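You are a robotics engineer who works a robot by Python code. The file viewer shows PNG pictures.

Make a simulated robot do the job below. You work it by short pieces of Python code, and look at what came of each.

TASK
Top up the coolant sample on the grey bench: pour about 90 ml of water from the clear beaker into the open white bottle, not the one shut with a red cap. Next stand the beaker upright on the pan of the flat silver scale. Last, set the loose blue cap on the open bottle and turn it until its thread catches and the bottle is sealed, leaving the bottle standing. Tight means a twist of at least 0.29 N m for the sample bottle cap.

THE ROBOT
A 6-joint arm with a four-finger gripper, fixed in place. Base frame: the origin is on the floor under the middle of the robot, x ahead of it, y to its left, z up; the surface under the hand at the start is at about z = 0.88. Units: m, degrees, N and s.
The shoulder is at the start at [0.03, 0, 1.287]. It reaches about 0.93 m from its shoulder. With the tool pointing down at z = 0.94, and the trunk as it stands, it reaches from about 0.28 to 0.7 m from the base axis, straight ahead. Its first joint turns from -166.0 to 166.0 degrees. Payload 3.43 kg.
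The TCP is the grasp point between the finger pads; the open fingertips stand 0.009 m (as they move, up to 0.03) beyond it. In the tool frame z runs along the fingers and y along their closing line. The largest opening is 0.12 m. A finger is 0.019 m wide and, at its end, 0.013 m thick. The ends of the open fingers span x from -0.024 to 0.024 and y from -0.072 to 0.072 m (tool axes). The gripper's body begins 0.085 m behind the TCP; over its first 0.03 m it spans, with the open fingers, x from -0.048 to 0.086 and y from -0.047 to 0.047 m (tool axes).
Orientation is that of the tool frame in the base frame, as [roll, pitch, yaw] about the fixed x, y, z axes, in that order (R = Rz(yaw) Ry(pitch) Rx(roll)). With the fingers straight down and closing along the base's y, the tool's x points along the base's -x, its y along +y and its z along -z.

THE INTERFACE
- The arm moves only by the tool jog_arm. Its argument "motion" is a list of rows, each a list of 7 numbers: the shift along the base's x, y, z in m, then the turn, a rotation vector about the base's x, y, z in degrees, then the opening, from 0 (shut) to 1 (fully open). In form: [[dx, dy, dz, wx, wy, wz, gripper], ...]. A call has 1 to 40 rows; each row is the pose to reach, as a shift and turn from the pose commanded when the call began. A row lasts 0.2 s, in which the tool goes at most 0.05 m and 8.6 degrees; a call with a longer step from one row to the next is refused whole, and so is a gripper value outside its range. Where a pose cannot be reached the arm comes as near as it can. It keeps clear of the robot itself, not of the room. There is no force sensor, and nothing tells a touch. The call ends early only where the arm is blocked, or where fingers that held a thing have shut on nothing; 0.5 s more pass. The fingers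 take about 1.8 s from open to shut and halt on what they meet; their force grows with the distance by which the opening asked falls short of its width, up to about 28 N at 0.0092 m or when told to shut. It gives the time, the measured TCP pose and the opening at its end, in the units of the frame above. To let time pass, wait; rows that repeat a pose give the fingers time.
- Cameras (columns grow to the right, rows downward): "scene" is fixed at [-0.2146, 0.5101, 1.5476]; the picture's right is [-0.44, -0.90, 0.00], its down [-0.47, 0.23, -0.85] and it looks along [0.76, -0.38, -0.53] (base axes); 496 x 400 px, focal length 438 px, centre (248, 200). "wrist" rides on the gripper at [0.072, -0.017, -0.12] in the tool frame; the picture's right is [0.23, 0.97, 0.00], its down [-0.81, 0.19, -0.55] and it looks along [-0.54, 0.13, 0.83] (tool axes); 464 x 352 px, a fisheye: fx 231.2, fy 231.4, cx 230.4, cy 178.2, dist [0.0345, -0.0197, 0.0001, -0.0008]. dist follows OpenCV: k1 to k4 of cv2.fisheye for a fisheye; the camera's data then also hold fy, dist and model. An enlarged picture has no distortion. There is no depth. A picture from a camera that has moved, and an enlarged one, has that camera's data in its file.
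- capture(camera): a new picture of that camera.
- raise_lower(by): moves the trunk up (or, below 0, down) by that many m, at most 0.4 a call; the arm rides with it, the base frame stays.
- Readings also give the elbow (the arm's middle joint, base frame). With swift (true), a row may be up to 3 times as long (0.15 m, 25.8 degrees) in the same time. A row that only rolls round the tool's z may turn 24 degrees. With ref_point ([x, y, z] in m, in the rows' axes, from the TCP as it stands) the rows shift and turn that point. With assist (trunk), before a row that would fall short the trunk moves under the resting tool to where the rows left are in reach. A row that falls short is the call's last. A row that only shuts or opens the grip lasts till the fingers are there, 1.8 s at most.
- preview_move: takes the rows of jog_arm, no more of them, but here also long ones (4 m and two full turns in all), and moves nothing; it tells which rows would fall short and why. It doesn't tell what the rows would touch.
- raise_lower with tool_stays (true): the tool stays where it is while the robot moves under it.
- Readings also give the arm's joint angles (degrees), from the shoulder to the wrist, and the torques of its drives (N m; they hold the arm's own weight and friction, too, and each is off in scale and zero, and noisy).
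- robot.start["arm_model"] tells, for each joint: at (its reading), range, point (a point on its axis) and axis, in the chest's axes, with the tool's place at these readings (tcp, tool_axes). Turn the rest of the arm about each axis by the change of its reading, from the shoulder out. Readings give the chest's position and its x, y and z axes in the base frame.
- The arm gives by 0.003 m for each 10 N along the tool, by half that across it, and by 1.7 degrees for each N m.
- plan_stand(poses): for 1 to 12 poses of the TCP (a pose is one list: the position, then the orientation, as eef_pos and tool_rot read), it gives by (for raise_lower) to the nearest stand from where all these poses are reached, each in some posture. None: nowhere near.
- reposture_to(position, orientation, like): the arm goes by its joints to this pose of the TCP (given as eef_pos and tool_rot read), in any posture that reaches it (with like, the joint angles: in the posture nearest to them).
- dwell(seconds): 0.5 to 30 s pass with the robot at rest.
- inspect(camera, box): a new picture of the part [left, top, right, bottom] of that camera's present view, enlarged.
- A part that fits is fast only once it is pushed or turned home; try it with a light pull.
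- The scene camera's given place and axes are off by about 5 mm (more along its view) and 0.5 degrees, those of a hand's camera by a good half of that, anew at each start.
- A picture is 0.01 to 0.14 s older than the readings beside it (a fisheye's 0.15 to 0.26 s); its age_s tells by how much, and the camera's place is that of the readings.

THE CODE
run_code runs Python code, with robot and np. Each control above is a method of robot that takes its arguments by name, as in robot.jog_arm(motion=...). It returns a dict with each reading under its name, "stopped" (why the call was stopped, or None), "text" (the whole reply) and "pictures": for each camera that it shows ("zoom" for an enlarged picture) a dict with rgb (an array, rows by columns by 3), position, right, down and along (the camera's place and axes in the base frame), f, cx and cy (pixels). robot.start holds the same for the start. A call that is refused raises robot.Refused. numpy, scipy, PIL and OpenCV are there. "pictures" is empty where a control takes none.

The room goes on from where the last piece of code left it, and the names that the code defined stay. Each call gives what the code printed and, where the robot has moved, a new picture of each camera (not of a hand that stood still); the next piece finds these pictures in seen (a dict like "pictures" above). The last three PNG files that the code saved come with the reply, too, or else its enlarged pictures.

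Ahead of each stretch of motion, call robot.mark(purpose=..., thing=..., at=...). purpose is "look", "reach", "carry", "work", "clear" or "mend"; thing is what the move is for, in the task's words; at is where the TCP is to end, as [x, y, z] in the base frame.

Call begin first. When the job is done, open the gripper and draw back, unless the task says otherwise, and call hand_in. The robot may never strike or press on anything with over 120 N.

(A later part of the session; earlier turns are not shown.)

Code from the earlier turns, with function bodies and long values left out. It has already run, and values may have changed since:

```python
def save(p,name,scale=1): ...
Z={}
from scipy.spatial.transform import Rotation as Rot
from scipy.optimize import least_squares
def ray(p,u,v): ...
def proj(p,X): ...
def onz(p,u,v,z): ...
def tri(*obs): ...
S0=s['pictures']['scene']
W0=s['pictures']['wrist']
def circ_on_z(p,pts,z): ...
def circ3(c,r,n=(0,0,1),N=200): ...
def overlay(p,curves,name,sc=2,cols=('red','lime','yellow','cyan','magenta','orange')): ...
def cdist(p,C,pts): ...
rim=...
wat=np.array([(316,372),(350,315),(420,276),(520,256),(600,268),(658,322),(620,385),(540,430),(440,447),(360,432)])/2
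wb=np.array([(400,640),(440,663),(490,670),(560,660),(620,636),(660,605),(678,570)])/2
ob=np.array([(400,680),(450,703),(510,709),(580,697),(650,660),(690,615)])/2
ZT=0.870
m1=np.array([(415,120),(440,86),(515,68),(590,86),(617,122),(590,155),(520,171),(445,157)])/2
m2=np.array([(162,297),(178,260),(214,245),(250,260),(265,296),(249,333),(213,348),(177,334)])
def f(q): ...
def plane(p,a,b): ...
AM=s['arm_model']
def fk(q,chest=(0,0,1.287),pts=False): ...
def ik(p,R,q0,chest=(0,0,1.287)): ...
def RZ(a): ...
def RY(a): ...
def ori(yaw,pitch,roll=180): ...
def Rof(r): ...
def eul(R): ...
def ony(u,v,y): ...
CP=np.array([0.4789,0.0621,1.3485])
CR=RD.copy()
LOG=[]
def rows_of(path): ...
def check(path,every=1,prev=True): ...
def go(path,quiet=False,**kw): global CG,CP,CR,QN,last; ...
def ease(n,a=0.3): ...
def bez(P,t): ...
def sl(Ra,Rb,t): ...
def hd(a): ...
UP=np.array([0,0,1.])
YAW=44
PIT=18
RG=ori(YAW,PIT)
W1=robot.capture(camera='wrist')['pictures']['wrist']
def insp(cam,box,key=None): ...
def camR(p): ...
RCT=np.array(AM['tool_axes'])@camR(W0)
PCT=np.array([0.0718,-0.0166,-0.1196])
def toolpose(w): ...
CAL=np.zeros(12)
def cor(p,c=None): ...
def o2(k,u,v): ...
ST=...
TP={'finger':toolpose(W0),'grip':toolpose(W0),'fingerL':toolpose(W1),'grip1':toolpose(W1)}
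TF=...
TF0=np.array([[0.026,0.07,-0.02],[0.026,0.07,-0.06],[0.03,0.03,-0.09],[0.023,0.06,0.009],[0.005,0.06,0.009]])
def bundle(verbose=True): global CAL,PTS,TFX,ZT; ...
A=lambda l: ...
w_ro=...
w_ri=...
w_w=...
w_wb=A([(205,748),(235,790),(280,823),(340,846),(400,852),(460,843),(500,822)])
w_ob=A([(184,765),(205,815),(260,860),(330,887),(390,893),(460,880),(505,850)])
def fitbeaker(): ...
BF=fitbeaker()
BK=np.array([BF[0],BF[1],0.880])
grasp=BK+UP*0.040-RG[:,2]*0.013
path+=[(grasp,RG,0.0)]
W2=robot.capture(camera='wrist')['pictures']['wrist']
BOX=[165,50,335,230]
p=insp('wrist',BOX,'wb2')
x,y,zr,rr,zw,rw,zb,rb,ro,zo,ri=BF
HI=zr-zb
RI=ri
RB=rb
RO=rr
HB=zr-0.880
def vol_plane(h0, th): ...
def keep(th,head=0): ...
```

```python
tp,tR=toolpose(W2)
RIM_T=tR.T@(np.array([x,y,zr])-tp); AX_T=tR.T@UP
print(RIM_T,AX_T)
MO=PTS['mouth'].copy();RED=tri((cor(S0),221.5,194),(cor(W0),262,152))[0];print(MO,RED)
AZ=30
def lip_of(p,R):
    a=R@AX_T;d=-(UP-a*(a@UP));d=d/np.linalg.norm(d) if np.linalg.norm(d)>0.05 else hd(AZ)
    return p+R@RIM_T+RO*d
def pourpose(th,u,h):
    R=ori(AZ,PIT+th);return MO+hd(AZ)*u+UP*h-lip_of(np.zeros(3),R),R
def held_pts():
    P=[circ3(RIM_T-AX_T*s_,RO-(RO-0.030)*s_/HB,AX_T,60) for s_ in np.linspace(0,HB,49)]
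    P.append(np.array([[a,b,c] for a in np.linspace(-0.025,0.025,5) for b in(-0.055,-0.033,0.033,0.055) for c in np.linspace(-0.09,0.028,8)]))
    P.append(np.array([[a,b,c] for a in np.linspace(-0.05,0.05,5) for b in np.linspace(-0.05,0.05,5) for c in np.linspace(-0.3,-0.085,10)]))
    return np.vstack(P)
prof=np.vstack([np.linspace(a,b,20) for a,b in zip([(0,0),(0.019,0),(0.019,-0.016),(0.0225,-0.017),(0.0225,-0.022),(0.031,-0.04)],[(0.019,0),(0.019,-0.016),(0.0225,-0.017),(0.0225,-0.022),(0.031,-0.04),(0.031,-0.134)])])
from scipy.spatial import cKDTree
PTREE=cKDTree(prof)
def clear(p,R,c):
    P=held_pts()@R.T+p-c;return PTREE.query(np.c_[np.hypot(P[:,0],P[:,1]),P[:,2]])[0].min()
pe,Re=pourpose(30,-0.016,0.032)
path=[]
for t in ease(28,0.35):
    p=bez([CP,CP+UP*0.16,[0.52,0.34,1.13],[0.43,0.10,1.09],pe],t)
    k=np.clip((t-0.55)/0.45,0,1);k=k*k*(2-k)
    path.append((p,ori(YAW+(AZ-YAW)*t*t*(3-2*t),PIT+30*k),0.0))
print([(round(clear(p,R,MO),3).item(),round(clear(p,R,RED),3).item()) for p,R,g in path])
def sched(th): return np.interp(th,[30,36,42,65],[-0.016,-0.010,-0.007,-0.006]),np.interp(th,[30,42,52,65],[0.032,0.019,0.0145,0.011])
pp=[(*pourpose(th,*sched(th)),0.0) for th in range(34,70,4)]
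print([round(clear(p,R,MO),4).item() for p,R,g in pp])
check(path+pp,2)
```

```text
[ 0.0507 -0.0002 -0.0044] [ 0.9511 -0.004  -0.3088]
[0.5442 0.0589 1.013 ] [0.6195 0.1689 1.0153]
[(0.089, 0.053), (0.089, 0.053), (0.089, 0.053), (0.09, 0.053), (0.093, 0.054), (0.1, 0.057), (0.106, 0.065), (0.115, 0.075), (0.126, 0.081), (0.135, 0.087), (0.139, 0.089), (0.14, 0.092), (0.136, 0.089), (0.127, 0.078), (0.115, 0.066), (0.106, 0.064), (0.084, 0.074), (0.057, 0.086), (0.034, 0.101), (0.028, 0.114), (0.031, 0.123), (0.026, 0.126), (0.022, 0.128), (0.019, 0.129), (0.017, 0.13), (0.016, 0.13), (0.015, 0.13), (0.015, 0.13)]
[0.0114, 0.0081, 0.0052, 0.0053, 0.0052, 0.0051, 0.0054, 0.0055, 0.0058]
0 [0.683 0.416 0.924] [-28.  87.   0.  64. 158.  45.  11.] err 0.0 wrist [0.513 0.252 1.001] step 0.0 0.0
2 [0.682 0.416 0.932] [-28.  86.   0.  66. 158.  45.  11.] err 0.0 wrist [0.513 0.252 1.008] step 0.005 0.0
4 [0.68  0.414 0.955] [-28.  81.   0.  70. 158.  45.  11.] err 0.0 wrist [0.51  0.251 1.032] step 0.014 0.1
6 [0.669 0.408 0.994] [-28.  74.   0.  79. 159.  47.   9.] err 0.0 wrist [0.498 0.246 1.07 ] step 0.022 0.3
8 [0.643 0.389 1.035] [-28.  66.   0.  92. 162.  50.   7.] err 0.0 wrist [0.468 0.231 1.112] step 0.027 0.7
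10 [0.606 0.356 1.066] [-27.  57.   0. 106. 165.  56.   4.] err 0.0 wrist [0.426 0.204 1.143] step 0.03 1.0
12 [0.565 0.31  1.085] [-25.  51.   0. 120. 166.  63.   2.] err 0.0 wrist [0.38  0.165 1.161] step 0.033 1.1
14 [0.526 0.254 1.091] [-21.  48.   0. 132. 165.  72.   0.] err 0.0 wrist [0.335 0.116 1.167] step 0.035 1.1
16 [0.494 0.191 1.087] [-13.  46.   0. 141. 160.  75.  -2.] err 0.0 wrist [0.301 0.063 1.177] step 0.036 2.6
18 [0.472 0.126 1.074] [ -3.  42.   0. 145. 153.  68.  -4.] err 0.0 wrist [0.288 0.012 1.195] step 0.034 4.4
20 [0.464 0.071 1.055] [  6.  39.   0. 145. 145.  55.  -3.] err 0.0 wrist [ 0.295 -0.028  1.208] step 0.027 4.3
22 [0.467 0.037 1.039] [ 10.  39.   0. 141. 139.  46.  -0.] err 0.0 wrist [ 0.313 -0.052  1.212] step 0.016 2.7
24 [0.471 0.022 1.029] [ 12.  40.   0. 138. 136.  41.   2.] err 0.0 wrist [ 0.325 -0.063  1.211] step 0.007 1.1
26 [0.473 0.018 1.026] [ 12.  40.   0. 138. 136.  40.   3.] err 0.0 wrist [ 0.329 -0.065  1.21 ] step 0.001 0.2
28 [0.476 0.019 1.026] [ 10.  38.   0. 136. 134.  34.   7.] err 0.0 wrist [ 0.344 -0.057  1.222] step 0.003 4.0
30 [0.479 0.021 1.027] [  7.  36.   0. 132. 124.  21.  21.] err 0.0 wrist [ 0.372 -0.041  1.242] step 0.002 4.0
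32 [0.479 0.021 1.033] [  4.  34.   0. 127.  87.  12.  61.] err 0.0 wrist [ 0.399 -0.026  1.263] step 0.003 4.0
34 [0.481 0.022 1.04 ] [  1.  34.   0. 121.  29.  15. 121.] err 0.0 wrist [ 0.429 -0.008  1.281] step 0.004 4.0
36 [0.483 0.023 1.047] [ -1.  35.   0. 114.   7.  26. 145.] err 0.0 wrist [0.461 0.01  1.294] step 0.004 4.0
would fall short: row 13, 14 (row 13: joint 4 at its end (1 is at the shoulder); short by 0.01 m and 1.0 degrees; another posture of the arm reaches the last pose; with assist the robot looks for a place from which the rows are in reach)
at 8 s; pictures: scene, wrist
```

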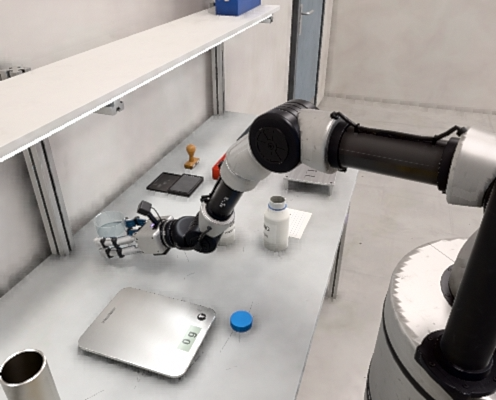

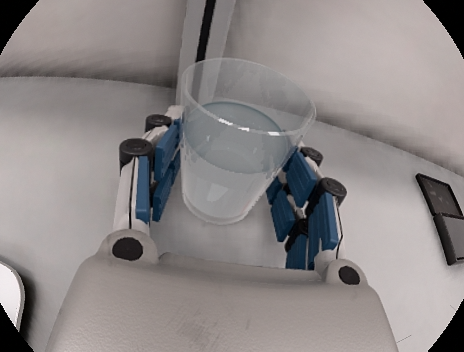

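```python
AZ=58
pe,Re=pourpose(30,-0.016,0.032);print(pe)
path=[]
for t in ease(30,0.35):
    p=bez([CP,CP+UP*0.19,[0.55,0.30,1.12],[0.485,0.04,1.15],pe],t)
    k=np.clip((t-0.6)/0.4,0,1);k=k*k*(2-k)
    w=min(1,t/0.7)
    path.append((p,ori(YAW+(AZ-YAW)*w*w*(3-2*w),PIT+30*k),0.0))
print([(round(clear(p,R,MO),3).item(),round(clear(p,R,RED),3).item()) for p,R,g in path])
pp=[(*pourpose(th,*sched(th)),0.0) for th in range(34,70,4)]
check(path+pp,2)
```

```text
[ 0.5012 -0.011   1.0258]
[(0.089, 0.053), (0.089, 0.053), (0.089, 0.053), (0.09, 0.053), (0.092, 0.052), (0.096, 0.053), (0.096, 0.058), (0.098, 0.06), (0.102, 0.061), (0.106, 0.063), (0.107, 0.065), (0.107, 0.064), (0.104, 0.065), (0.1, 0.072), (0.093, 0.07), (0.084, 0.06), (0.078, 0.057), (0.078, 0.059), (0.055, 0.067), (0.041, 0.084), (0.027, 0.106), (0.012, 0.123), (0.013, 0.133), (0.019, 0.135), (0.02, 0.135), (0.019, 0.134), (0.017, 0.134), (0.016, 0.134), (0.015, 0.134), (0.015, 0.134)]
0 [0.683 0.416 0.924] [-28.  87.   0.  64. 158.  45.  11.] err 0.0 wrist [0.513 0.252 1.001] step 0.0 0.0
2 [0.682 0.416 0.932] [-28.  86.   0.  66. 158.  45.  11.] err 0.0 wrist [0.513 0.252 1.008] step 0.005 0.0
4 [0.681 0.414 0.955] [-27.  82.   0.  70. 157.  45.  11.] err 0.0 wrist [0.512 0.25  1.031] step 0.014 0.1
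6 [0.675 0.408 0.993] [-27.  75.   0.  77. 156.  46.  11.] err 0.0 wrist [0.507 0.241 1.069] step 0.021 0.5
8 [0.658 0.389 1.035] [-25.  67.   0.  87. 152.  49.  12.] err 0.0 wrist [0.496 0.218 1.112] step 0.026 1.0
10 [0.632 0.355 1.071] [-21.  59.   0.  98. 146.  53.  13.] err 0.0 wrist [0.479 0.176 1.147] step 0.028 1.5
12 [0.602 0.308 1.094] [-16.  53.   0. 108. 138.  57.  13.] err 0.0 wrist [0.459 0.121 1.171] step 0.031 1.5
14 [0.572 0.251 1.108] [ -8.  49.   0. 116. 128.  62.  12.] err 0.0 wrist [0.437 0.058 1.184] step 0.033 1.3
16 [0.544 0.189 1.112] [  1.  47.   0. 121. 117.  66.  11.] err 0.0 wrist [ 0.417 -0.01   1.189] step 0.035 0.9
18 [0.522 0.125 1.107] [ 11.  45.   0. 124. 106.  65.  12.] err 0.0 wrist [ 0.399 -0.071  1.198] step 0.034 2.6
20 [0.506 0.066 1.092] [ 18.  42.   0. 124.  96.  58.  16.] err 0.0 wrist [ 0.392 -0.117  1.215] step 0.03 4.5
22 [0.5   0.023 1.069] [ 21.  42.   0. 121.  87.  50.  22.] err 0.0 wrist [ 0.397 -0.142  1.223] step 0.023 4.1
24 [ 0.499 -0.     1.045] [ 22.  43.   0. 119.  82.  45.  25.] err 0.0 wrist [ 0.406 -0.15   1.219] step 0.014 2.5
26 [ 0.501 -0.009  1.031] [ 22.  45.   0. 117.  81.  43.  27.] err 0.0 wrist [ 0.411 -0.152  1.213] step 0.007 1.0
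28 [ 0.501 -0.011  1.026] [ 22.  45.   0. 117.  80.  42.  27.] err 0.0 wrist [ 0.413 -0.152  1.21 ] step 0.001 0.2
30 [ 0.503 -0.009  1.026] [ 19.  44.   0. 117.  77.  38.  32.] err 0.0 wrist [ 0.422 -0.138  1.222] step 0.003 4.0
32 [ 0.505 -0.005  1.027] [ 15.  41.   0. 116.  67.  31.  46.] err 0.0 wrist [ 0.439 -0.111  1.242] step 0.002 4.0
34 [ 0.505 -0.005  1.033] [ 11.  39.   0. 114.  49.  28.  67.] err 0.0 wrist [ 0.455 -0.084  1.263] step 0.003 4.0
36 [ 0.506 -0.004  1.04 ] [  7.  38.   0. 111.  28.  28.  90.] err 0.0 wrist [ 0.474 -0.055  1.281] step 0.004 4.0
38 [ 0.507 -0.001  1.047] [  3.  38.   0. 107.  10.  32. 111.] err 0.0 wrist [ 0.493 -0.023  1.294] step 0.004 4.0
every row is in reach
at 8 s; pictures: scene, wrist
```

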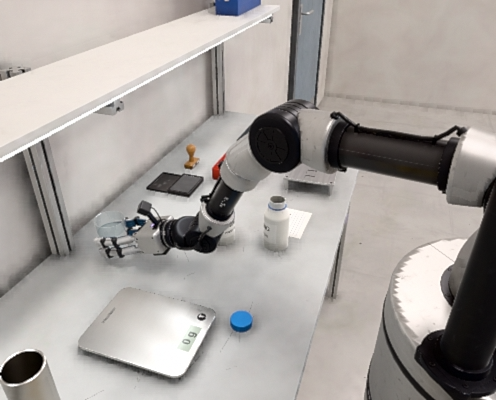

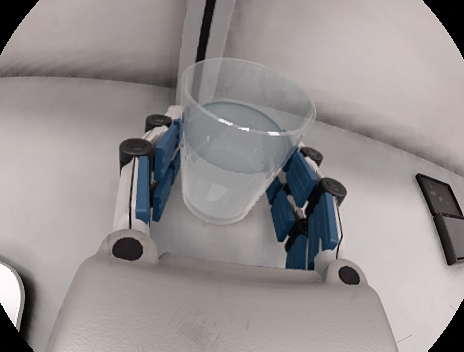

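```python
path=[]
for t in ease(32,0.38):
    p=bez([CP,CP+UP*0.19,[0.55,0.30,1.11],[0.47,0.005,1.155],pe],t)
    k=np.clip((t-0.6)/0.4,0,1);k=k*k*(2-k)
    w=min(1,t/0.7)
    path.append((p,ori(YAW+(AZ-YAW)*w*w*(3-2*w),PIT+30*k),0.0))
cl=[(round(clear(p,R,MO),3).item(),round(clear(p,R,RED),3).item()) for p,R,g in path];print(cl)
t_=robot.preview_move(motion=rows_of(path))['text'];print(t_)
assert np.min(cl)>0.014 and 'every row' in t_
robot.mark(purpose='carry',thing='clear beaker to the open white bottle',at=[float(v) for v in pe])
r=go(path)
W3=robot.capture(camera='wrist')['pictures']['wrist']
tp,tR=toolpose(W3)
print('true-cmd',tp-CP, Rot.from_matrix(tR@CR.T).as_rotvec(degrees=True))
def bcurves(tp,tR):
    a=tR@AX_T;c=tp+tR@RIM_T
    return [circ3(c,RO,a),circ3(c-a*HI,RB,a),circ3(c-a*(zr-zo),ro,a),circ3(MO,0.019)]
p=insp('wrist',BOX,'wb3');overlay(cor(p),bcurves(tp,tR),'b.png')
p=insp('scene',[255,165,355,245],'sb3');overlay(cor(p),bcurves(tp,tR),'c.png')
```

```text
[(0.089, 0.053), (0.089, 0.053), (0.089, 0.053), (0.089, 0.053), (0.09, 0.053), (0.093, 0.052), (0.097, 0.054), (0.096, 0.059), (0.098, 0.059), (0.102, 0.06), (0.104, 0.061), (0.105, 0.062), (0.103, 0.06), (0.1, 0.062), (0.095, 0.071), (0.087, 0.063), (0.079, 0.056), (0.076, 0.056), (0.069, 0.062), (0.051, 0.075), (0.04, 0.095), (0.028, 0.117), (0.018, 0.133), (0.022, 0.142), (0.026, 0.144), (0.026, 0.141), (0.023, 0.139), (0.02, 0.136), (0.018, 0.135), (0.016, 0.134), (0.015, 0.134), (0.015, 0.134)]
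every row is in reach
time_s: 14.7
eef_pos: [0.502, -0.0114, 1.026]
tool_rot: [179.8, -42.0, 58.2]
grip_width: 0.066
joint angles: [21.7, 45.2, 0.0, 117.0, 80.4, 41.8, 26.5]
joint torques: [0.14, -20.98, 0.73, -4.65, 0.56, 1.94, -0.02]
elbow: [0.2862, -0.0998, 1.5078]
joints allow a turn about the tool's z of: [140.0, -200.0]
trunk travel left (down, up): [-0.198, 0.242]
chest position: [-0.0011, -0.0013, 1.2878]
chest axes: [[1.0, 0.0, -0.0001], [0.0, 1.0, 0.0], [0.0001, 0.0, 1.0]]
stopped None | cmd [ 0.5012 -0.011   1.0258] meas-cmd [ 0.0008 -0.0004  0.0002] [-0.08 -0.13  0.07] grip 0.066
true-cmd [ 0.0005 -0.      0.0019] [-0.057  -0.1804  0.0636]
at 15 s; pictures: scene, wrist, b.png, c.png
```

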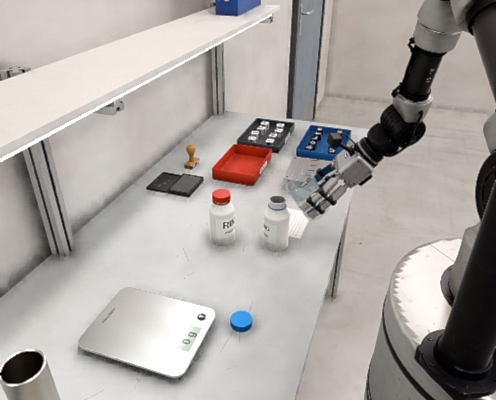

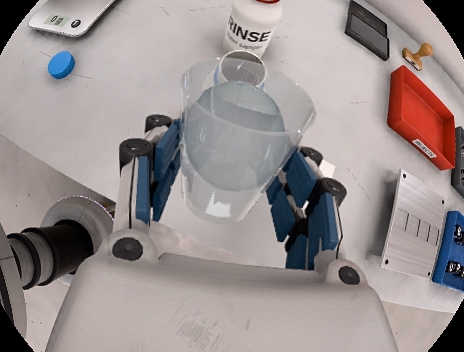

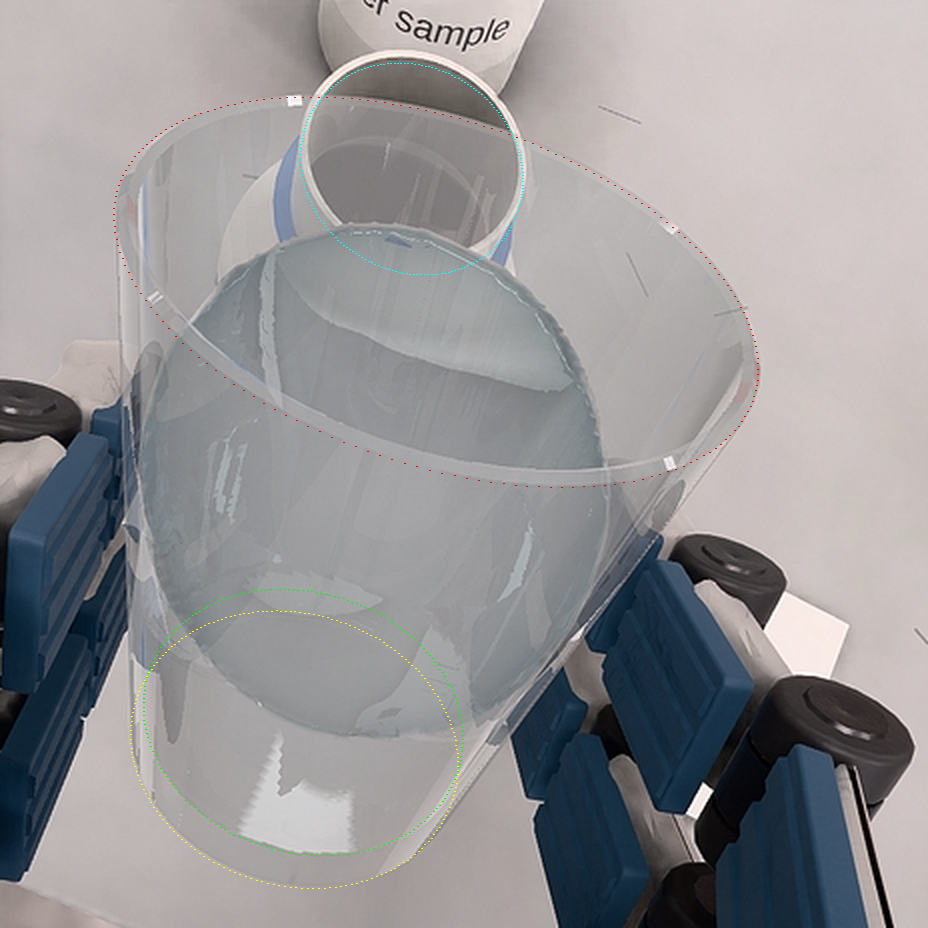

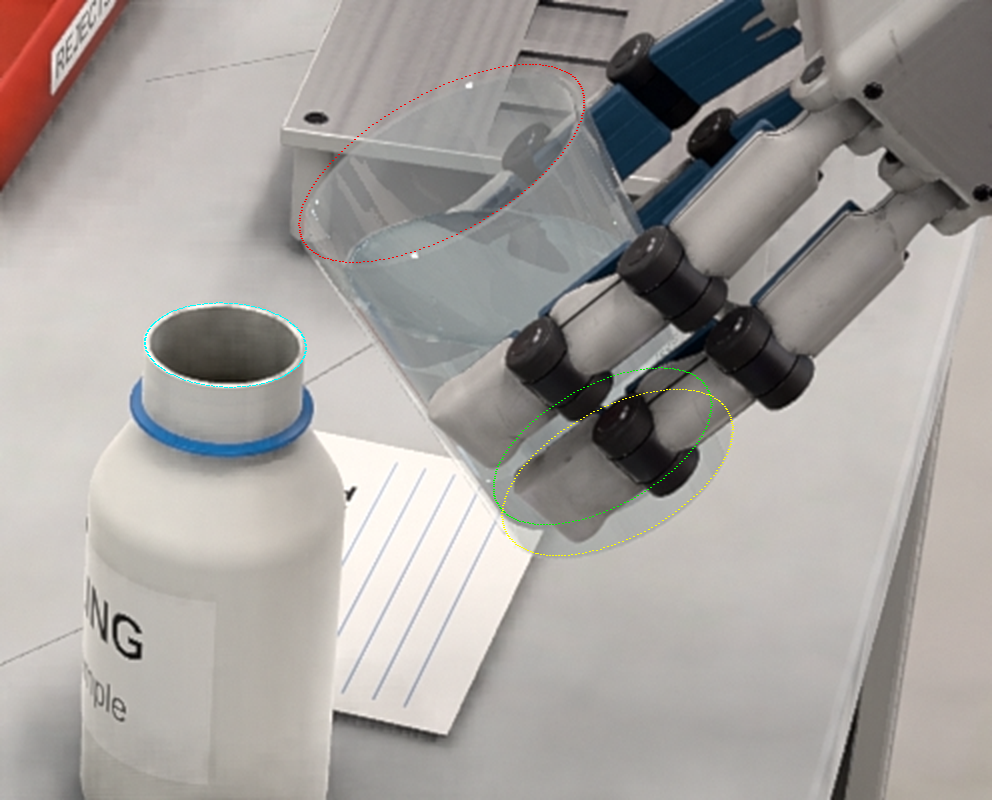

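```python
save(insp('wrist',[205,35,285,105],'wm3'),'b.png',2)
save(insp('wrist',[40,8,100,85],'wc3'),'c.png',2)
save(insp('scene',[172,295,258,360],'cap6'),'d.png',2)
```

```text
at 15 s; pictures: b.png, c.png, d.png
```

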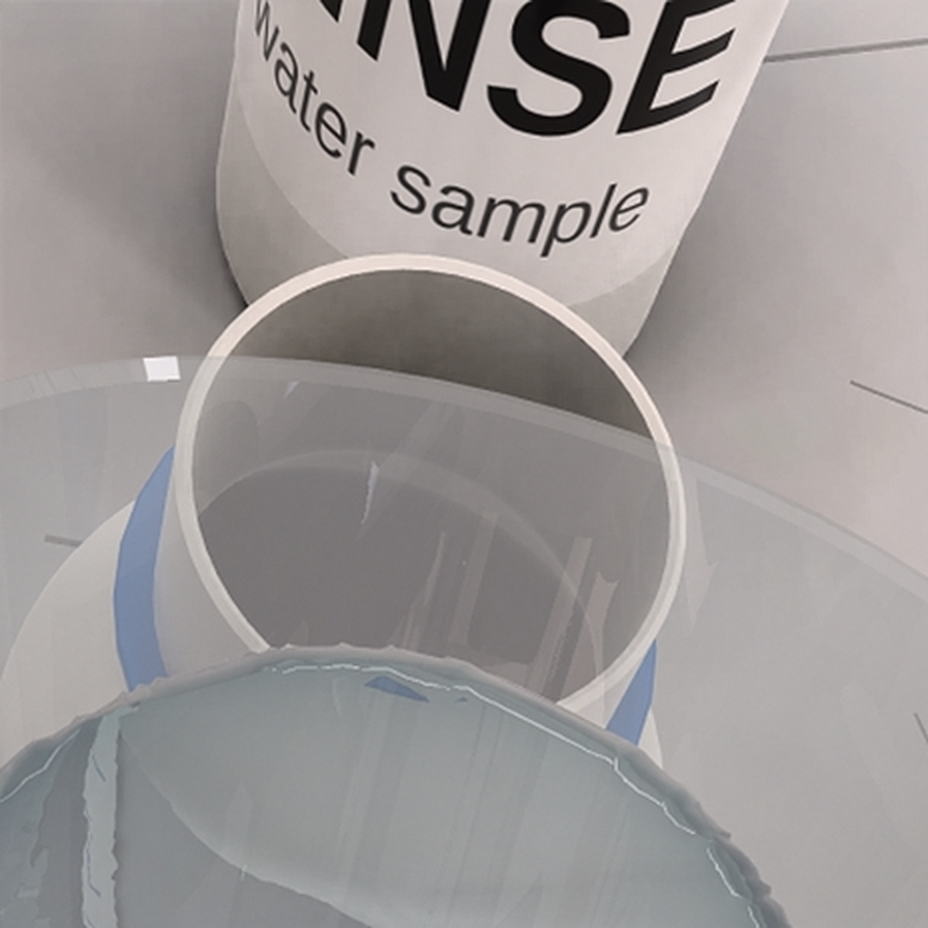

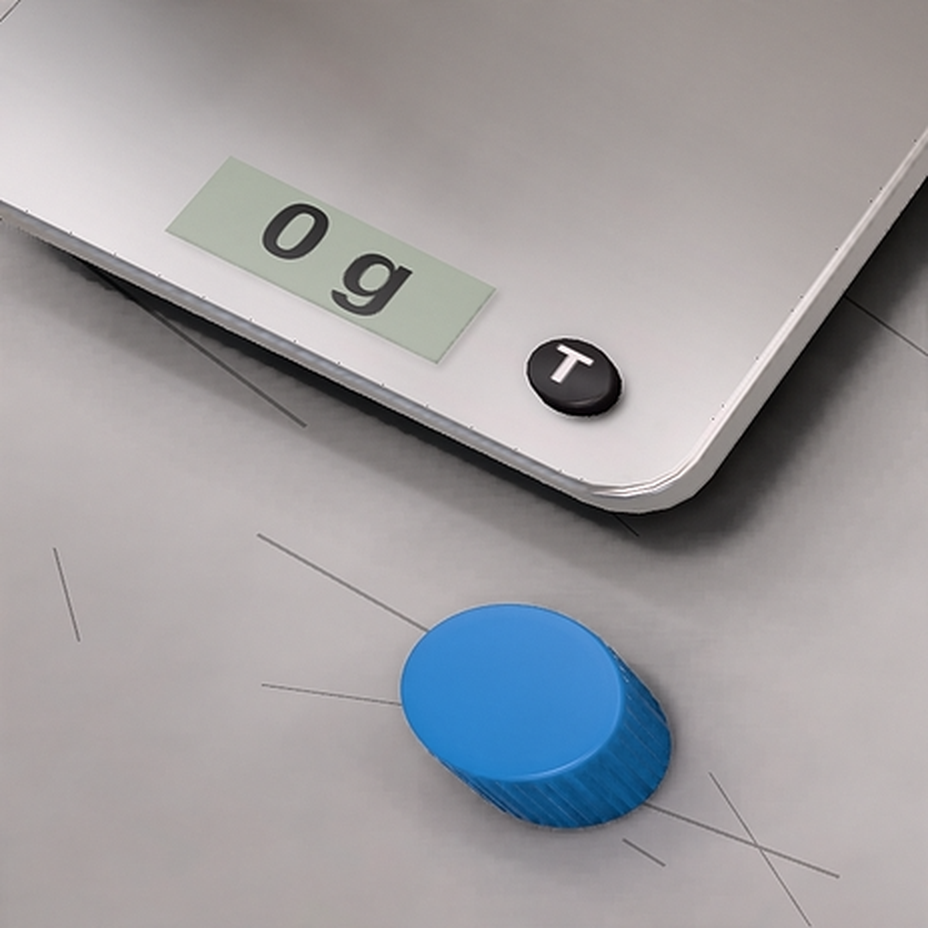

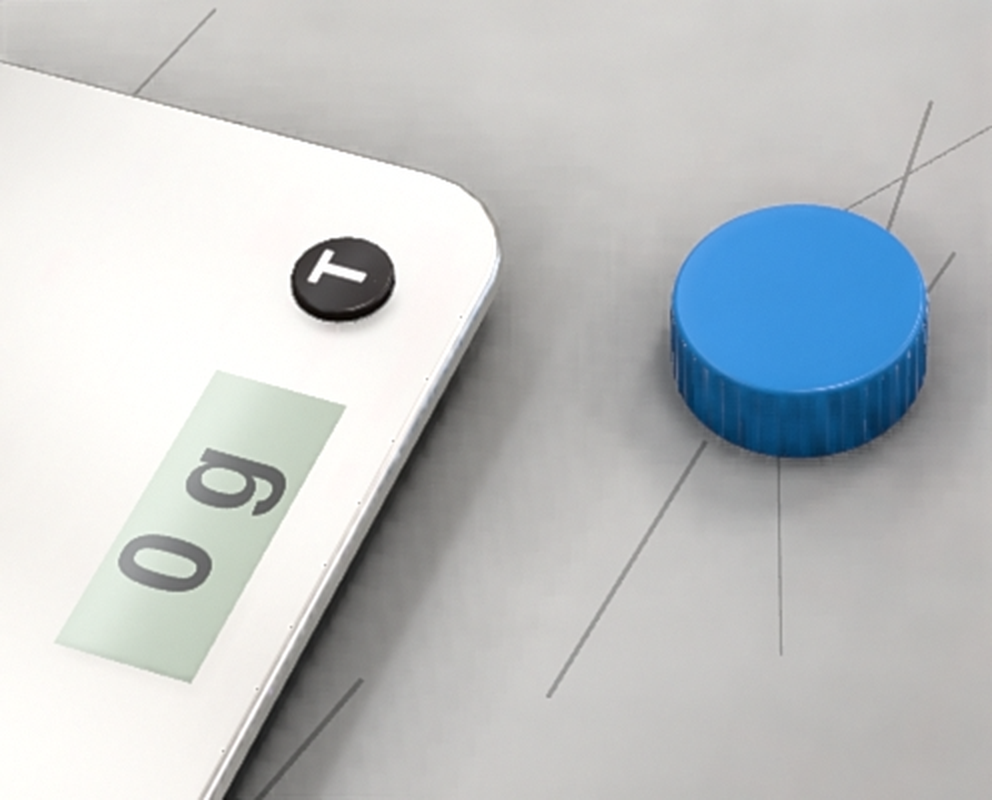

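```python
def cobs(k,pts,z):
    p=cor(Z[k]);c,sd=circ_on_z(p,A(pts),z);u,v=proj(p,[c[0],c[1],z])[0];print(k,c,round(sd,5));return (k,u,v)
m3=[(175,480),(190,390),(240,312),(320,263),(400,253),(480,265),(560,302),(630,368),(675,455),(684,540),(667,620),(620,690),(230,632),(190,560)]
m3i=[(191,470),(205,390),(255,322),(325,279),(400,268),(480,280),(555,315),(620,377),(662,460),(668,540),(645,620),(590,680),(240,620),(203,545)]
ST['mouth']=(0,[cobs('bottle6',m1*2,1.013),cobs('wbottle',m2*2,1.013),cobs('wm3',m3,1.013)]);cobs('wm3',m3i,1.013)
ST['cap']=(0,[cobs('cap6',[(673,300),(700,240),(750,211),(800,204),(860,215),(910,253),(928,305),(900,357),(850,386),(800,393),(740,383),(695,353)],0.897),cobs('wc3',[(401,690),(420,640),(460,612),(510,603),(565,614),(610,650),(622,700),(600,750),(555,776),(505,782),(450,769),(414,735)],0.897),('wscale',81.5,208)])
ST['T']=(0,[o2('cap6',344,271),o2('wc3',567,367),('wscale',134,271)])
ST['s5']=(1,[o2('cap6',548,697),('wscale',165,170),o2('wc3',258,535)])
ST['s6']=(1,[o2('cap6',781,656),('wscale',134,146),o2('wc3',262,685)])
ST['s7']=(1,[o2('cap6',931,101),('wscale',10,250),o2('wc3',839,877)])
ST['s8']=(1,[o2('cap6',362,679),o2('wc3',306,426)])
ST['l1']=(0,[o2('cap6',55,643),('wscale',225,232),o2('wc3',231,157)])
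ST['l2']=(0,[o2('cap6',192,683),('wscale',221,202),o2('wc3',165,231)])
ST['l3']=(0,[o2('cap6',218,370),('wscale',162,266),o2('wc3',496,289)])
ST['s9']=(1,[o2('wb3',598,106),o2('wbottle',388,897)])
ST['s10']=(1,[o2('wb3',641,123),o2('wbottle',448,908)])
def vkey(p):return tuple(np.round(p['position'],4))
VOFF={}
def cor(p,c=None,vo=None):
    c=CAL if c is None else c;vo=VOFF if vo is None else vo
    d=c[:6] if abs(p['position'][0]+0.2146)<1e-3 else c[6:]
    e=vo.get(vkey(p),np.zeros(6))
    R=camR(p);q=dict(p);q['position']=p['position']+R@d[:3]+e[:3];R=Rot.from_rotvec(e[3:]).as_matrix()@R@Rot.from_rotvec(d[3:]).as_matrix()
    q['right'],q['down'],q['along']=R.T;return q
def toolpose(w,vo=None):
    e=(VOFF if vo is None else vo).get(vkey(w),np.zeros(6))
    R=Rot.from_rotvec(e[3:]).as_matrix()@camR(w)@RCT.T;return w['position']+e[:3]-R@PCT,R
TPW={'finger':W0,'grip':W0,'fingerL':W1,'grip1':W1,'sgr2':W2,'sb3':W3}
TF+= [(2,1,-1,'sgr2',628,388),(2,1,-1,'sb3',812,73)]
def bundle(verbose=True):
    global CAL,ZT,PTS,TFX,VOFF
    names=list(ST);X0=np.array([tri(*[(cor(Z[k]),u,v) for k,u,v in ST[n][1]])[0] for n in names])
    vk=sorted({vkey(Z[k]) for n in names for k,u,v in ST[n][1] if Z[k]['cam']=='wrist'}|{vkey(w) for w in TPW.values()});nv=len(vk)*6
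    def f(x,show=False):
        c=x[:12];zt=x[12];T=x[13:28].reshape(5,3);V=x[28:28+nv].reshape(-1,6);X=x[28+nv:].reshape(-1,3);vo=dict(zip(vk,V))
        res=[c[:3]/[0.005,0.005,0.01],c[3:6]/0.009,c[6:9]/0.003,c[9:]/0.005,[(T[3,1]-0.06)/0.0005,(T[4,1]-0.06)/0.0005,(T[3,2]-0.008)/0.001,(T[4,2]-0.008)/0.001],(V/([0.0007]*3+[0.0017]*3)).ravel()]
        C={}
        def e(k,P,u,v,sm):
            if k not in C:C[k]=cor(Z[k],c,vo)
            o,d=ray(C[k],u,v);D=P-o;L=np.linalg.norm(D);E=D-d*(D@d);sg=np.hypot(sm,L/C[k]['f']*0.7)
            return E/sg,np.linalg.norm(E)
        for n,P in zip(names,X):
            ee=[e(k,P,u,v,0.0002) for k,u,v in ST[n][1]];res+=[a for a,b in ee]
            if ST[n][0]:res.append([(P[2]-zt)/0.0003])
            if show:print(n,P,[round(float(b)*1000,1) for a,b in ee])
        tt=[];TP={k:toolpose(w,vo) for k,w in TPW.items()}
        for i,sx,sy,k,u,v in TF:
            p,R=TP[k];a,b=e(k,p+R@(T[i]*[sx,sy,1]),u/2,v/2,0.0004);res.append(a);tt.append(round(float(b)*1000,1))
        if show:print(tt)
        return np.concatenate(res)
    r=least_squares(f,np.r_[CAL,0.879,TFX.ravel(),np.zeros(nv),X0.ravel()],x_scale=0.003,loss='soft_l1',max_nfev=15)
    CAL=r.x[:12];ZT=r.x[12];TFX=r.x[13:28].reshape(5,3);PTS=dict(zip(names,r.x[28+nv:].reshape(-1,3)));VOFF=dict(zip(vk,r.x[28:28+nv].reshape(-1,6)))
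    if verbose:f(r.x,True)
    print('CAL',CAL,'ZT',ZT);print(TFX)
    for k,v in VOFF.items():print(np.array(k),v)
bundle()
for w,(cp,cr,rr_) in zip([W1,W2,W3],LOG): print(toolpose(w)[0]-cp)
```

```text
bottle6 [0.5445 0.059  0.0189] 0.00045
wbottle [0.5449 0.0591 0.019 ] 0.0003
wm3 [0.5453 0.0607 0.0195] 0.00016
wm3 [0.5453 0.0609 0.0182] 0.0001
cap6 [0.346  0.2483 0.0216] 0.00016
wc3 [0.345  0.2482 0.022 ] 0.00026
mouth [0.5438 0.0598 1.0145] [0.4, 0.6, 0.2]
cap [0.3467 0.2476 0.8984] [0.2, 0.2, 0.8]
T [0.3812 0.3172 0.9041] [0.1, 0.2, 1.1]
paper [ 0.536  -0.0067  0.8849] [0.2, 0.3]
s1 [0.4885 0.0735 0.883 ] [0.2, 0.2]
s2 [0.612  0.0977 0.883 ] [0.2, 0.1]
s3 [0.58   0.1299 0.8831] [0.1, 0.1]
s4 [0.5534 0.1437 0.883 ] [0.1, 0.1]
s5 [0.3006 0.3143 0.8831] [0.1, 0.4, 0.1]
l1 [0.3303 0.3855 0.9014] [0.1, 2.4, 0.1]
l2 [0.3133 0.3687 0.9016] [0.0, 0.3, 0.1]
l3 [0.3719 0.3433 0.9016] [0.0, 1.1, 0.3]
i1 [0.9013 0.2187 0.8953] [0.5, 0.2]
i2 [0.857  0.1779 0.8969] [0.1, 0.1]
i3 [0.9263 0.1078 0.8949] [0.2, 0.0]
i4 [0.9732 0.1995 0.8855] [0.4, 0.1]
i5 [1.0324 0.0879 0.8924] [0.3, 0.0]
i6 [1.0952 0.0294 0.8858] [2.9, 2.0]
i7 [0.8026 0.1549 0.8831] [0.1, 0.1]
lo [0.4763 0.4694 0.9017] [0.0, 0.0]
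lx [0.4625 0.4834 0.9015] [0.1, 0.1]
lH [0.455  0.4924 0.9012] [0.1, 0.1, 1.4]
sp [0.6619 0.4069 0.8833] [0.1, 0.3]
s6 [0.2916 0.2773 0.8831] [0.1, 0.3, 0.1]
s7 [0.3924 0.1994 0.883 ] [0.1, 0.2, 0.3]
s8 [0.3169 0.3399 0.8831] [0.0, 0.1]
s9 [0.6271 0.0744 0.958 ] [18.8, 6.9]
s10 [0.6371 0.083  0.9362] [11.1, 0.5]
[0.4, 0.3, 0.3, 0.2, 0.1, 0.2, 0.1, 0.2, 0.3, 0.6, 0.5, 0.5, 0.5, 0.7, 0.6, 0.8, 0.5, 0.4, 0.1, 0.2, 0.2, 0.1, 0.3, 0.2, 0.3, 0.3, 0.5, 0.3, 0.6, 0.1, 0.6]
CAL [-0.0018 -0.0037  0.0045  0.0048  0.0004 -0.005   0.0002  0.0019 -0.0035 -0.0029 -0.0006  0.0003] ZT 0.8830827659721763
[[ 0.0249  0.0725 -0.0239]
 [ 0.025   0.0734 -0.0575]
 [ 0.0248  0.031  -0.0904]
 [ 0.0233  0.0603  0.007 ]
 [ 0.0048  0.0604  0.0072]]
[0.4071 0.0457 1.4679] [-0.0005  0.0003  0.0002  0.0023  0.0009 -0.0002]
[ 0.473  -0.0247  1.1646] [-0.0003  0.0003 -0.0008  0.0005  0.0026 -0.0045]
[0.5465 0.3029 1.0705] [-0.0004 -0.001   0.0015 -0.0027 -0.0008  0.0043]
[0.6062 0.3641 1.0314] [ 0.     -0.0002  0.0001 -0.0001  0.      0.    ]
[ 0.0003 -0.0003  0.0018]
[0.0007 0.0003 0.0021]
[-0.0001  0.0002  0.001 ]
at 15 s; pictures: none, as the robot has not moved
```

```python
del ST['s9'],ST['s10']
bundle()
for w,(cp,cr,rr_) in zip([W1,W2,W3],LOG): print(toolpose(w)[0]-cp,Rot.from_matrix(toolpose(w)[1]@cr.T).as_rotvec(degrees=True))
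cobs('wm3',m3,PTS['mouth'][2]);cobs('bottle6',m1*2,PTS['mouth'][2])
```

```text
mouth [0.5449 0.0602 1.0134] [0.0, 0.1, 0.0]
cap [0.3474 0.2478 0.896 ] [0.1, 0.0, 0.8]
T [0.3819 0.3177 0.9017] [0.2, 0.2, 1.0]
paper [ 0.5378 -0.007   0.8825] [0.2, 0.2]
s1 [0.49   0.0733 0.8803] [0.2, 0.2]
s2 [0.614  0.0977 0.8803] [0.1, 0.1]
s3 [0.5819 0.13   0.8803] [0.0, 0.0]
s4 [0.5551 0.1439 0.8803] [0.1, 0.1]
s5 [0.3011 0.3146 0.8804] [0.1, 0.3, 0.2]
l1 [0.3307 0.386  0.8988] [0.1, 2.7, 0.3]
l2 [0.3137 0.3692 0.899 ] [0.0, 0.1, 0.1]
l3 [0.3724 0.3438 0.8991] [0.0, 0.8, 0.3]
i1 [0.904  0.2198 0.8929] [0.5, 0.2]
i2 [0.8611 0.1783 0.8937] [0.1, 0.1]
i3 [0.9291 0.1087 0.8927] [0.1, 0.0]
i4 [0.977  0.2006 0.8827] [0.4, 0.1]
i5 [1.0359 0.0888 0.89  ] [0.2, 0.1]
i6 [1.1006 0.0294 0.8804] [0.3, 0.1]
i7 [0.8055 0.1554 0.8804] [0.1, 0.1]
lo [0.4771 0.4705 0.8992] [0.0, 0.0]
lx [0.4631 0.4845 0.8989] [0.1, 0.1]
lH [0.4557 0.4936 0.8986] [0.1, 0.1, 1.1]
sp [0.6636 0.4083 0.8804] [0.1, 0.2]
s6 [0.2922 0.2774 0.8803] [0.0, 0.2, 0.1]
s7 [0.3934 0.1996 0.8804] [0.0, 0.3, 0.1]
s8 [0.3175 0.3402 0.8804] [0.0, 0.1]
[0.3, 0.3, 0.3, 0.1, 0.1, 0.1, 0.1, 0.2, 0.4, 0.5, 0.4, 0.6, 0.4, 0.7, 0.6, 0.8, 0.4, 0.4, 0.1, 0.2, 0.1, 0.3, 0.4, 0.1, 0.4, 0.1, 0.5, 0.4, 0.6, 0.2, 0.4]
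CAL [-0.0009 -0.0021  0.0035  0.0053 -0.0014 -0.0059 -0.      0.0015 -0.0023 -0.003   0.0011 -0.0004] ZT 0.8803576543384036
[[ 0.0244  0.0726 -0.0225]
 [ 0.0245  0.0735 -0.0561]
 [ 0.0243  0.0311 -0.0891]
 [ 0.0232  0.06    0.0076]
 [ 0.0048  0.0601  0.0079]]
[0.4071 0.0457 1.4679] [-0.0001  0.0003  0.0007  0.0008 -0.0001 -0.0007]
[ 0.473  -0.0247  1.1646] [ 0.0002  0.0003 -0.0009  0.0006 -0.0006 -0.0014]
[0.5465 0.3029 1.0705] [ 0.0001 -0.0009  0.0003 -0.0021 -0.0001  0.0067]
[0.6062 0.3641 1.0314] [-0.0002  0.     -0.0003 -0.      0.0001  0.    ]
[0.0006 0.     0.0006] [ 0.0898 -0.      0.2646]
[0.0005 0.0006 0.0018] [0.1758 0.1538 0.1065]
[0.0008 0.0003 0.0011] [-0.0238 -0.2126 -0.0144]
wm3 [0.5449 0.0602 0.0191] 0.00015
bottle6 [0.5449 0.0603 0.0188] 0.00043
at 15 s; pictures: none, as the robot has not moved
```

```python
MO=PTS['mouth'].copy()
b2_ro=A([(116,215),(130,160),(180,120),(250,100),(320,94),(400,100),(500,127),(600,174),(680,230),(735,293),(760,365),(745,425),(700,460),(630,481),(550,486),(440,471),(355,442),(295,414),(220,365),(160,306),(128,260)])
b2_w=A([(141,445),(160,390),(205,352),(260,331),(320,325),(400,336),(480,370),(560,428),(600,485),(611,535),(598,590),(560,630),(500,655),(430,660),(350,649),(270,617),(200,565),(158,505)])
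b2_wb=A([(147,735),(170,785),(215,825),(270,851),(320,857),(370,850),(410,835)])
def fitbeaker():
    ps,pw,p2=cor(Z['beaker6']),cor(Z['wbeaker1']),cor(Z['wb2'])
    def cs(q,o=np.zeros(3)):
        x,y,zr,rr,zw,rw,zb,rb,ro,zo,ri=q[:11]
        return [c+o for c in (circ3([x,y,zr],rr),circ3([x,y,zw],rw),circ3([x,y,zb],rb),circ3([x,y,zo],ro),circ3([x,y,zr],ri))]
    def f(q):
        a,b,c,d,e=cs(q);a2,b2,c2,_,_=cs(q,q[11:])
        return np.r_[cdist(ps,a,rim),cdist(ps,b,wat),cdist(ps,c,wb),cdist(ps,d,ob)*.5,cdist(pw,a,w_ro),cdist(pw,b,w_w),cdist(pw,c,w_wb),cdist(pw,d,w_ob)*.5,cdist(pw,e,w_ri),cdist(p2,a2,b2_ro),cdist(p2,b2,b2_w),cdist(p2,c2,b2_wb),q[11:]/0.001]
    r=least_squares(f,np.r_[BF[:11],0,0,0],x_scale=0.01);print(r.x,np.std(r.fun))
    x,y,zr,rr,zw,rw,zb,rb,ro,zo,ri=r.x[:11]
    print('vol',np.pi*(zw-zb)*(rw*rw+rw*rb+rb*rb)/3*1e6);return r.x
BF=fitbeaker();x,y,zr,rr,zw,rw,zb,rb,ro,zo,ri=BF[:11]
HI=zr-zb;RI=ri;RB=rb;RO=rr;HB=zr-ZT
tp,tR=toolpose(W2);RIM_T=tR.T@(np.array([x,y,zr])+BF[11:]-tp);AX_T=tR.T@UP;print(RIM_T,AX_T,HB,HI)
V0=vol_plane(zw-zb,0);print(V0,[(t,round(keep(t),1).item()) for t in (42,43,44,52,60,62,63,64,65)])
tp,tR=toolpose(W3);print('lip-mouth',(lip_of(tp,tR)-MO)@np.c_[hd(AZ),hd(AZ+90),UP])
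overlay(cor(Z['wb3']),bcurves(tp,tR),'b.png');overlay(cor(Z['sb3']),bcurves(tp,tR),'c.png')
```

```text
[0.6916 0.4249 0.9753 0.036  0.9444 0.0317 0.8895 0.0284 0.03   0.8812 0.0338 0.0004 0.     0.    ] 0.8328627755746202
vol 156.1076227049935
[ 0.0509 -0.0001 -0.0034] [ 0.9511 -0.0041 -0.3088] 0.09491700562635597 0.08579099140538526
157.10041347683327 [(42, 161.0), (43, 157.7), (44, 154.3), (52, 123.3), (60, 85.0), (62, 75.7), (63, 71.1), (64, 66.6), (65, 62.3)]
lip-mouth [-0.0162 -0.0005  0.0322]
at 15 s; pictures: b.png, c.png
```

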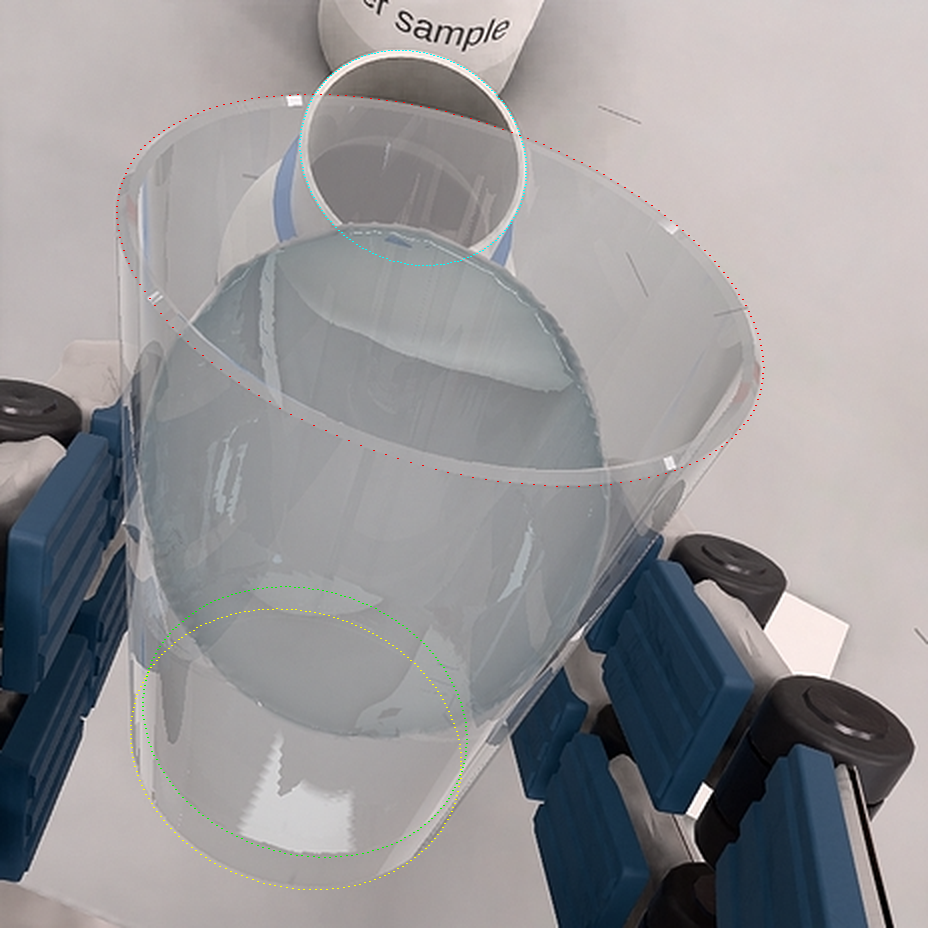

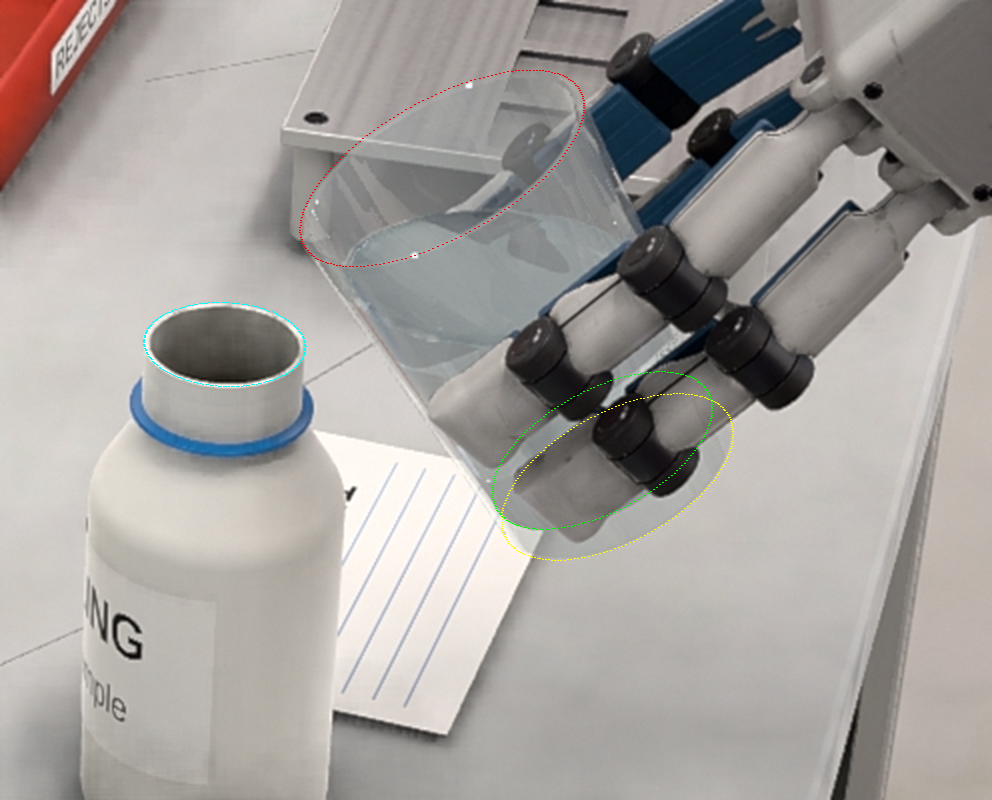

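```python
def sched(th): return np.interp(th,[30,36,42,65],[-0.0168,-0.010,-0.0065,-0.006]),np.interp(th,[30,42,52,65],[0.031,0.0185,0.014,0.0105])
ths=[30.6,32,33.8,35.6,37.4,39,40.4,41.5,42.4]+list(np.arange(43.1,54.01,0.6))
path=[(*pourpose(th,*sched(th)),0.0) for th in ths]
print(len(path),min(clear(p,R,MO) for p,R,g in path))
robot.mark(purpose='work',thing='pour water from the clear beaker into the open white bottle',at=[float(v) for v in pourpose(64,*sched(64))[0]])
r=go(path)
p1=insp('scene',[255,170,335,234],'sb4');p2=insp('wrist',BOX,'wb4')
tp,tR=toolpose(p2);print('tilt',np.degrees(np.arccos((tR@AX_T)[2])),'lip-mouth',(lip_of(tp,tR)-MO)@np.c_[hd(AZ),hd(AZ+90),UP])
save(p1,'b.png',2);overlay(cor(p2),bcurves(tp,tR),'c.png')
```

```text
28 0.004413807054942797
time_s: 21.3
eef_pos: [0.507, -0.0026, 1.0365]
tool_rot: [180.0, -18.1, 58.0]
grip_width: 0.066
joint angles: [9.0, 38.5, 0.0, 112.5, 38.8, 27.0, 78.5]
joint torques: [-0.3, -21.25, 0.68, -5.68, 0.47, 0.24, -0.02]
elbow: [0.2778, -0.0401, 1.5403]
joints allow a turn about the tool's z of: [90.0, -250.0]
trunk travel left (down, up): [-0.198, 0.242]
chest position: [-0.0011, -0.0012, 1.2878]
chest axes: [[1.0, 0.0, -0.0001], [0.0, 1.0, -0.0001], [0.0001, 0.0001, 1.0]]
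stopped None | cmd [ 0.5054 -0.0033  1.0369] meas-cmd [ 0.0016  0.0007 -0.0004] [ 0. -0. -0.] grip 0.066
tilt 54.119285178704175 lip-mouth [-0.0053 -0.0005  0.0147]
at 22 s; pictures: scene, wrist, b.png, c.png
```

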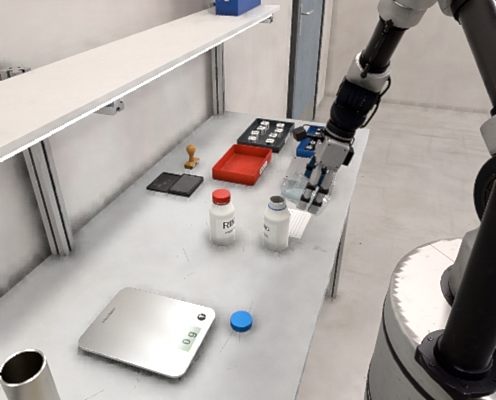

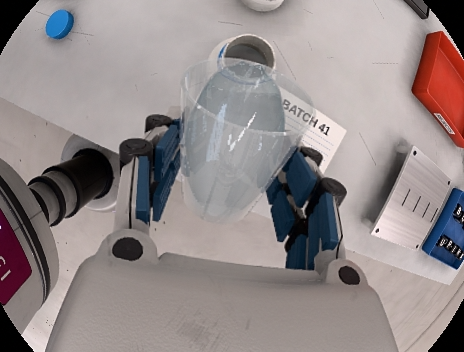

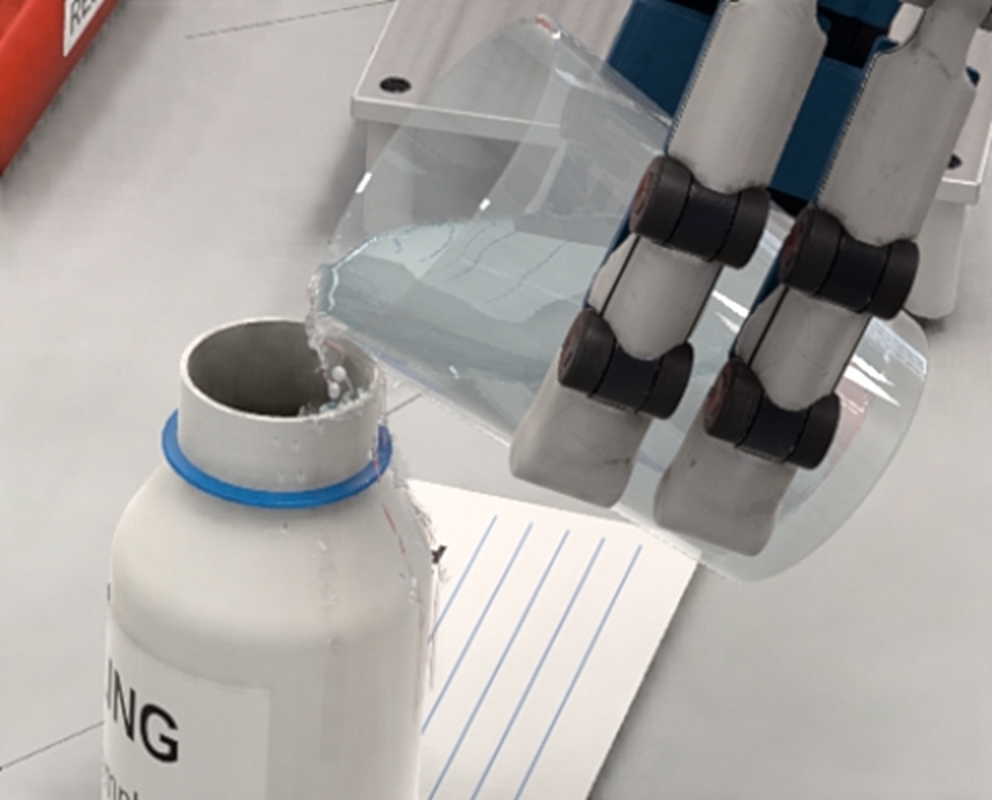

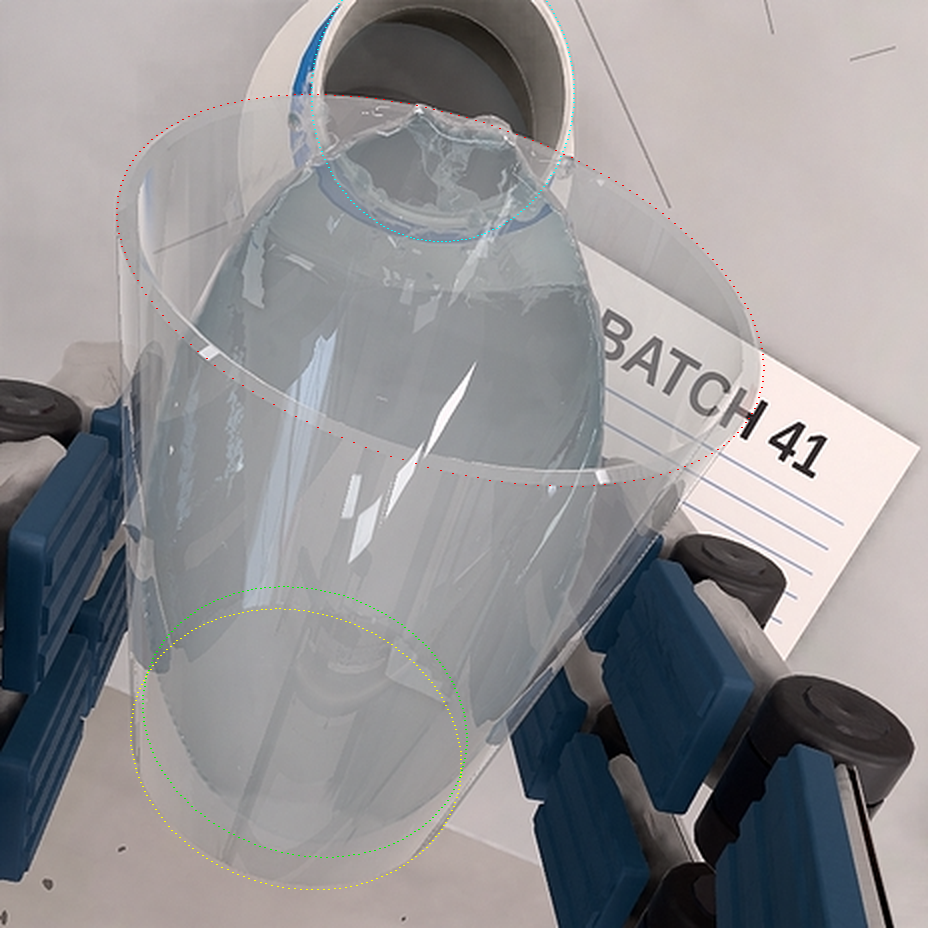

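```python
th0=ths[-1];u0,h0=sched(th0)
path=[(*pourpose(th0,u0+(0.003-u0)*t,h0+(0.0170-h0)*t),0.0) for t in (0.2,0.6,0.9,1)]
robot.mark(purpose='mend',thing='lip of the clear beaker over the open white bottle',at=[float(v) for v in path[-1][0]])
r=go(path,True)
p1=insp('scene',[245,178,345,262],'sb5');p2=insp('wrist',[165,20,335,230],'wb5');p3=insp('wrist',[210,25,290,100],'wm5')
tp,tR=toolpose(p2);print('tilt',np.degrees(np.arccos((tR@AX_T)[2])),'lip-mouth',(lip_of(tp,tR)-MO)@np.c_[hd(AZ),hd(AZ+90),UP],clear(tp,tR,MO))
save(p1,'b.png',2);save(p2,'c.png',2);save(p3,'d.png',2)
```

```text
stopped None | cmd [0.5103 0.0045 1.0404] meas-cmd [-0.0003  0.0008  0.0013] [0.05 0.08 0.03] grip 0.066
tilt 54.07959327688724 lip-mouth [ 0.0036 -0.001   0.019 ] 0.004060061066774566
at 25 s; pictures: scene, wrist, b.png, c.png, d.png
```

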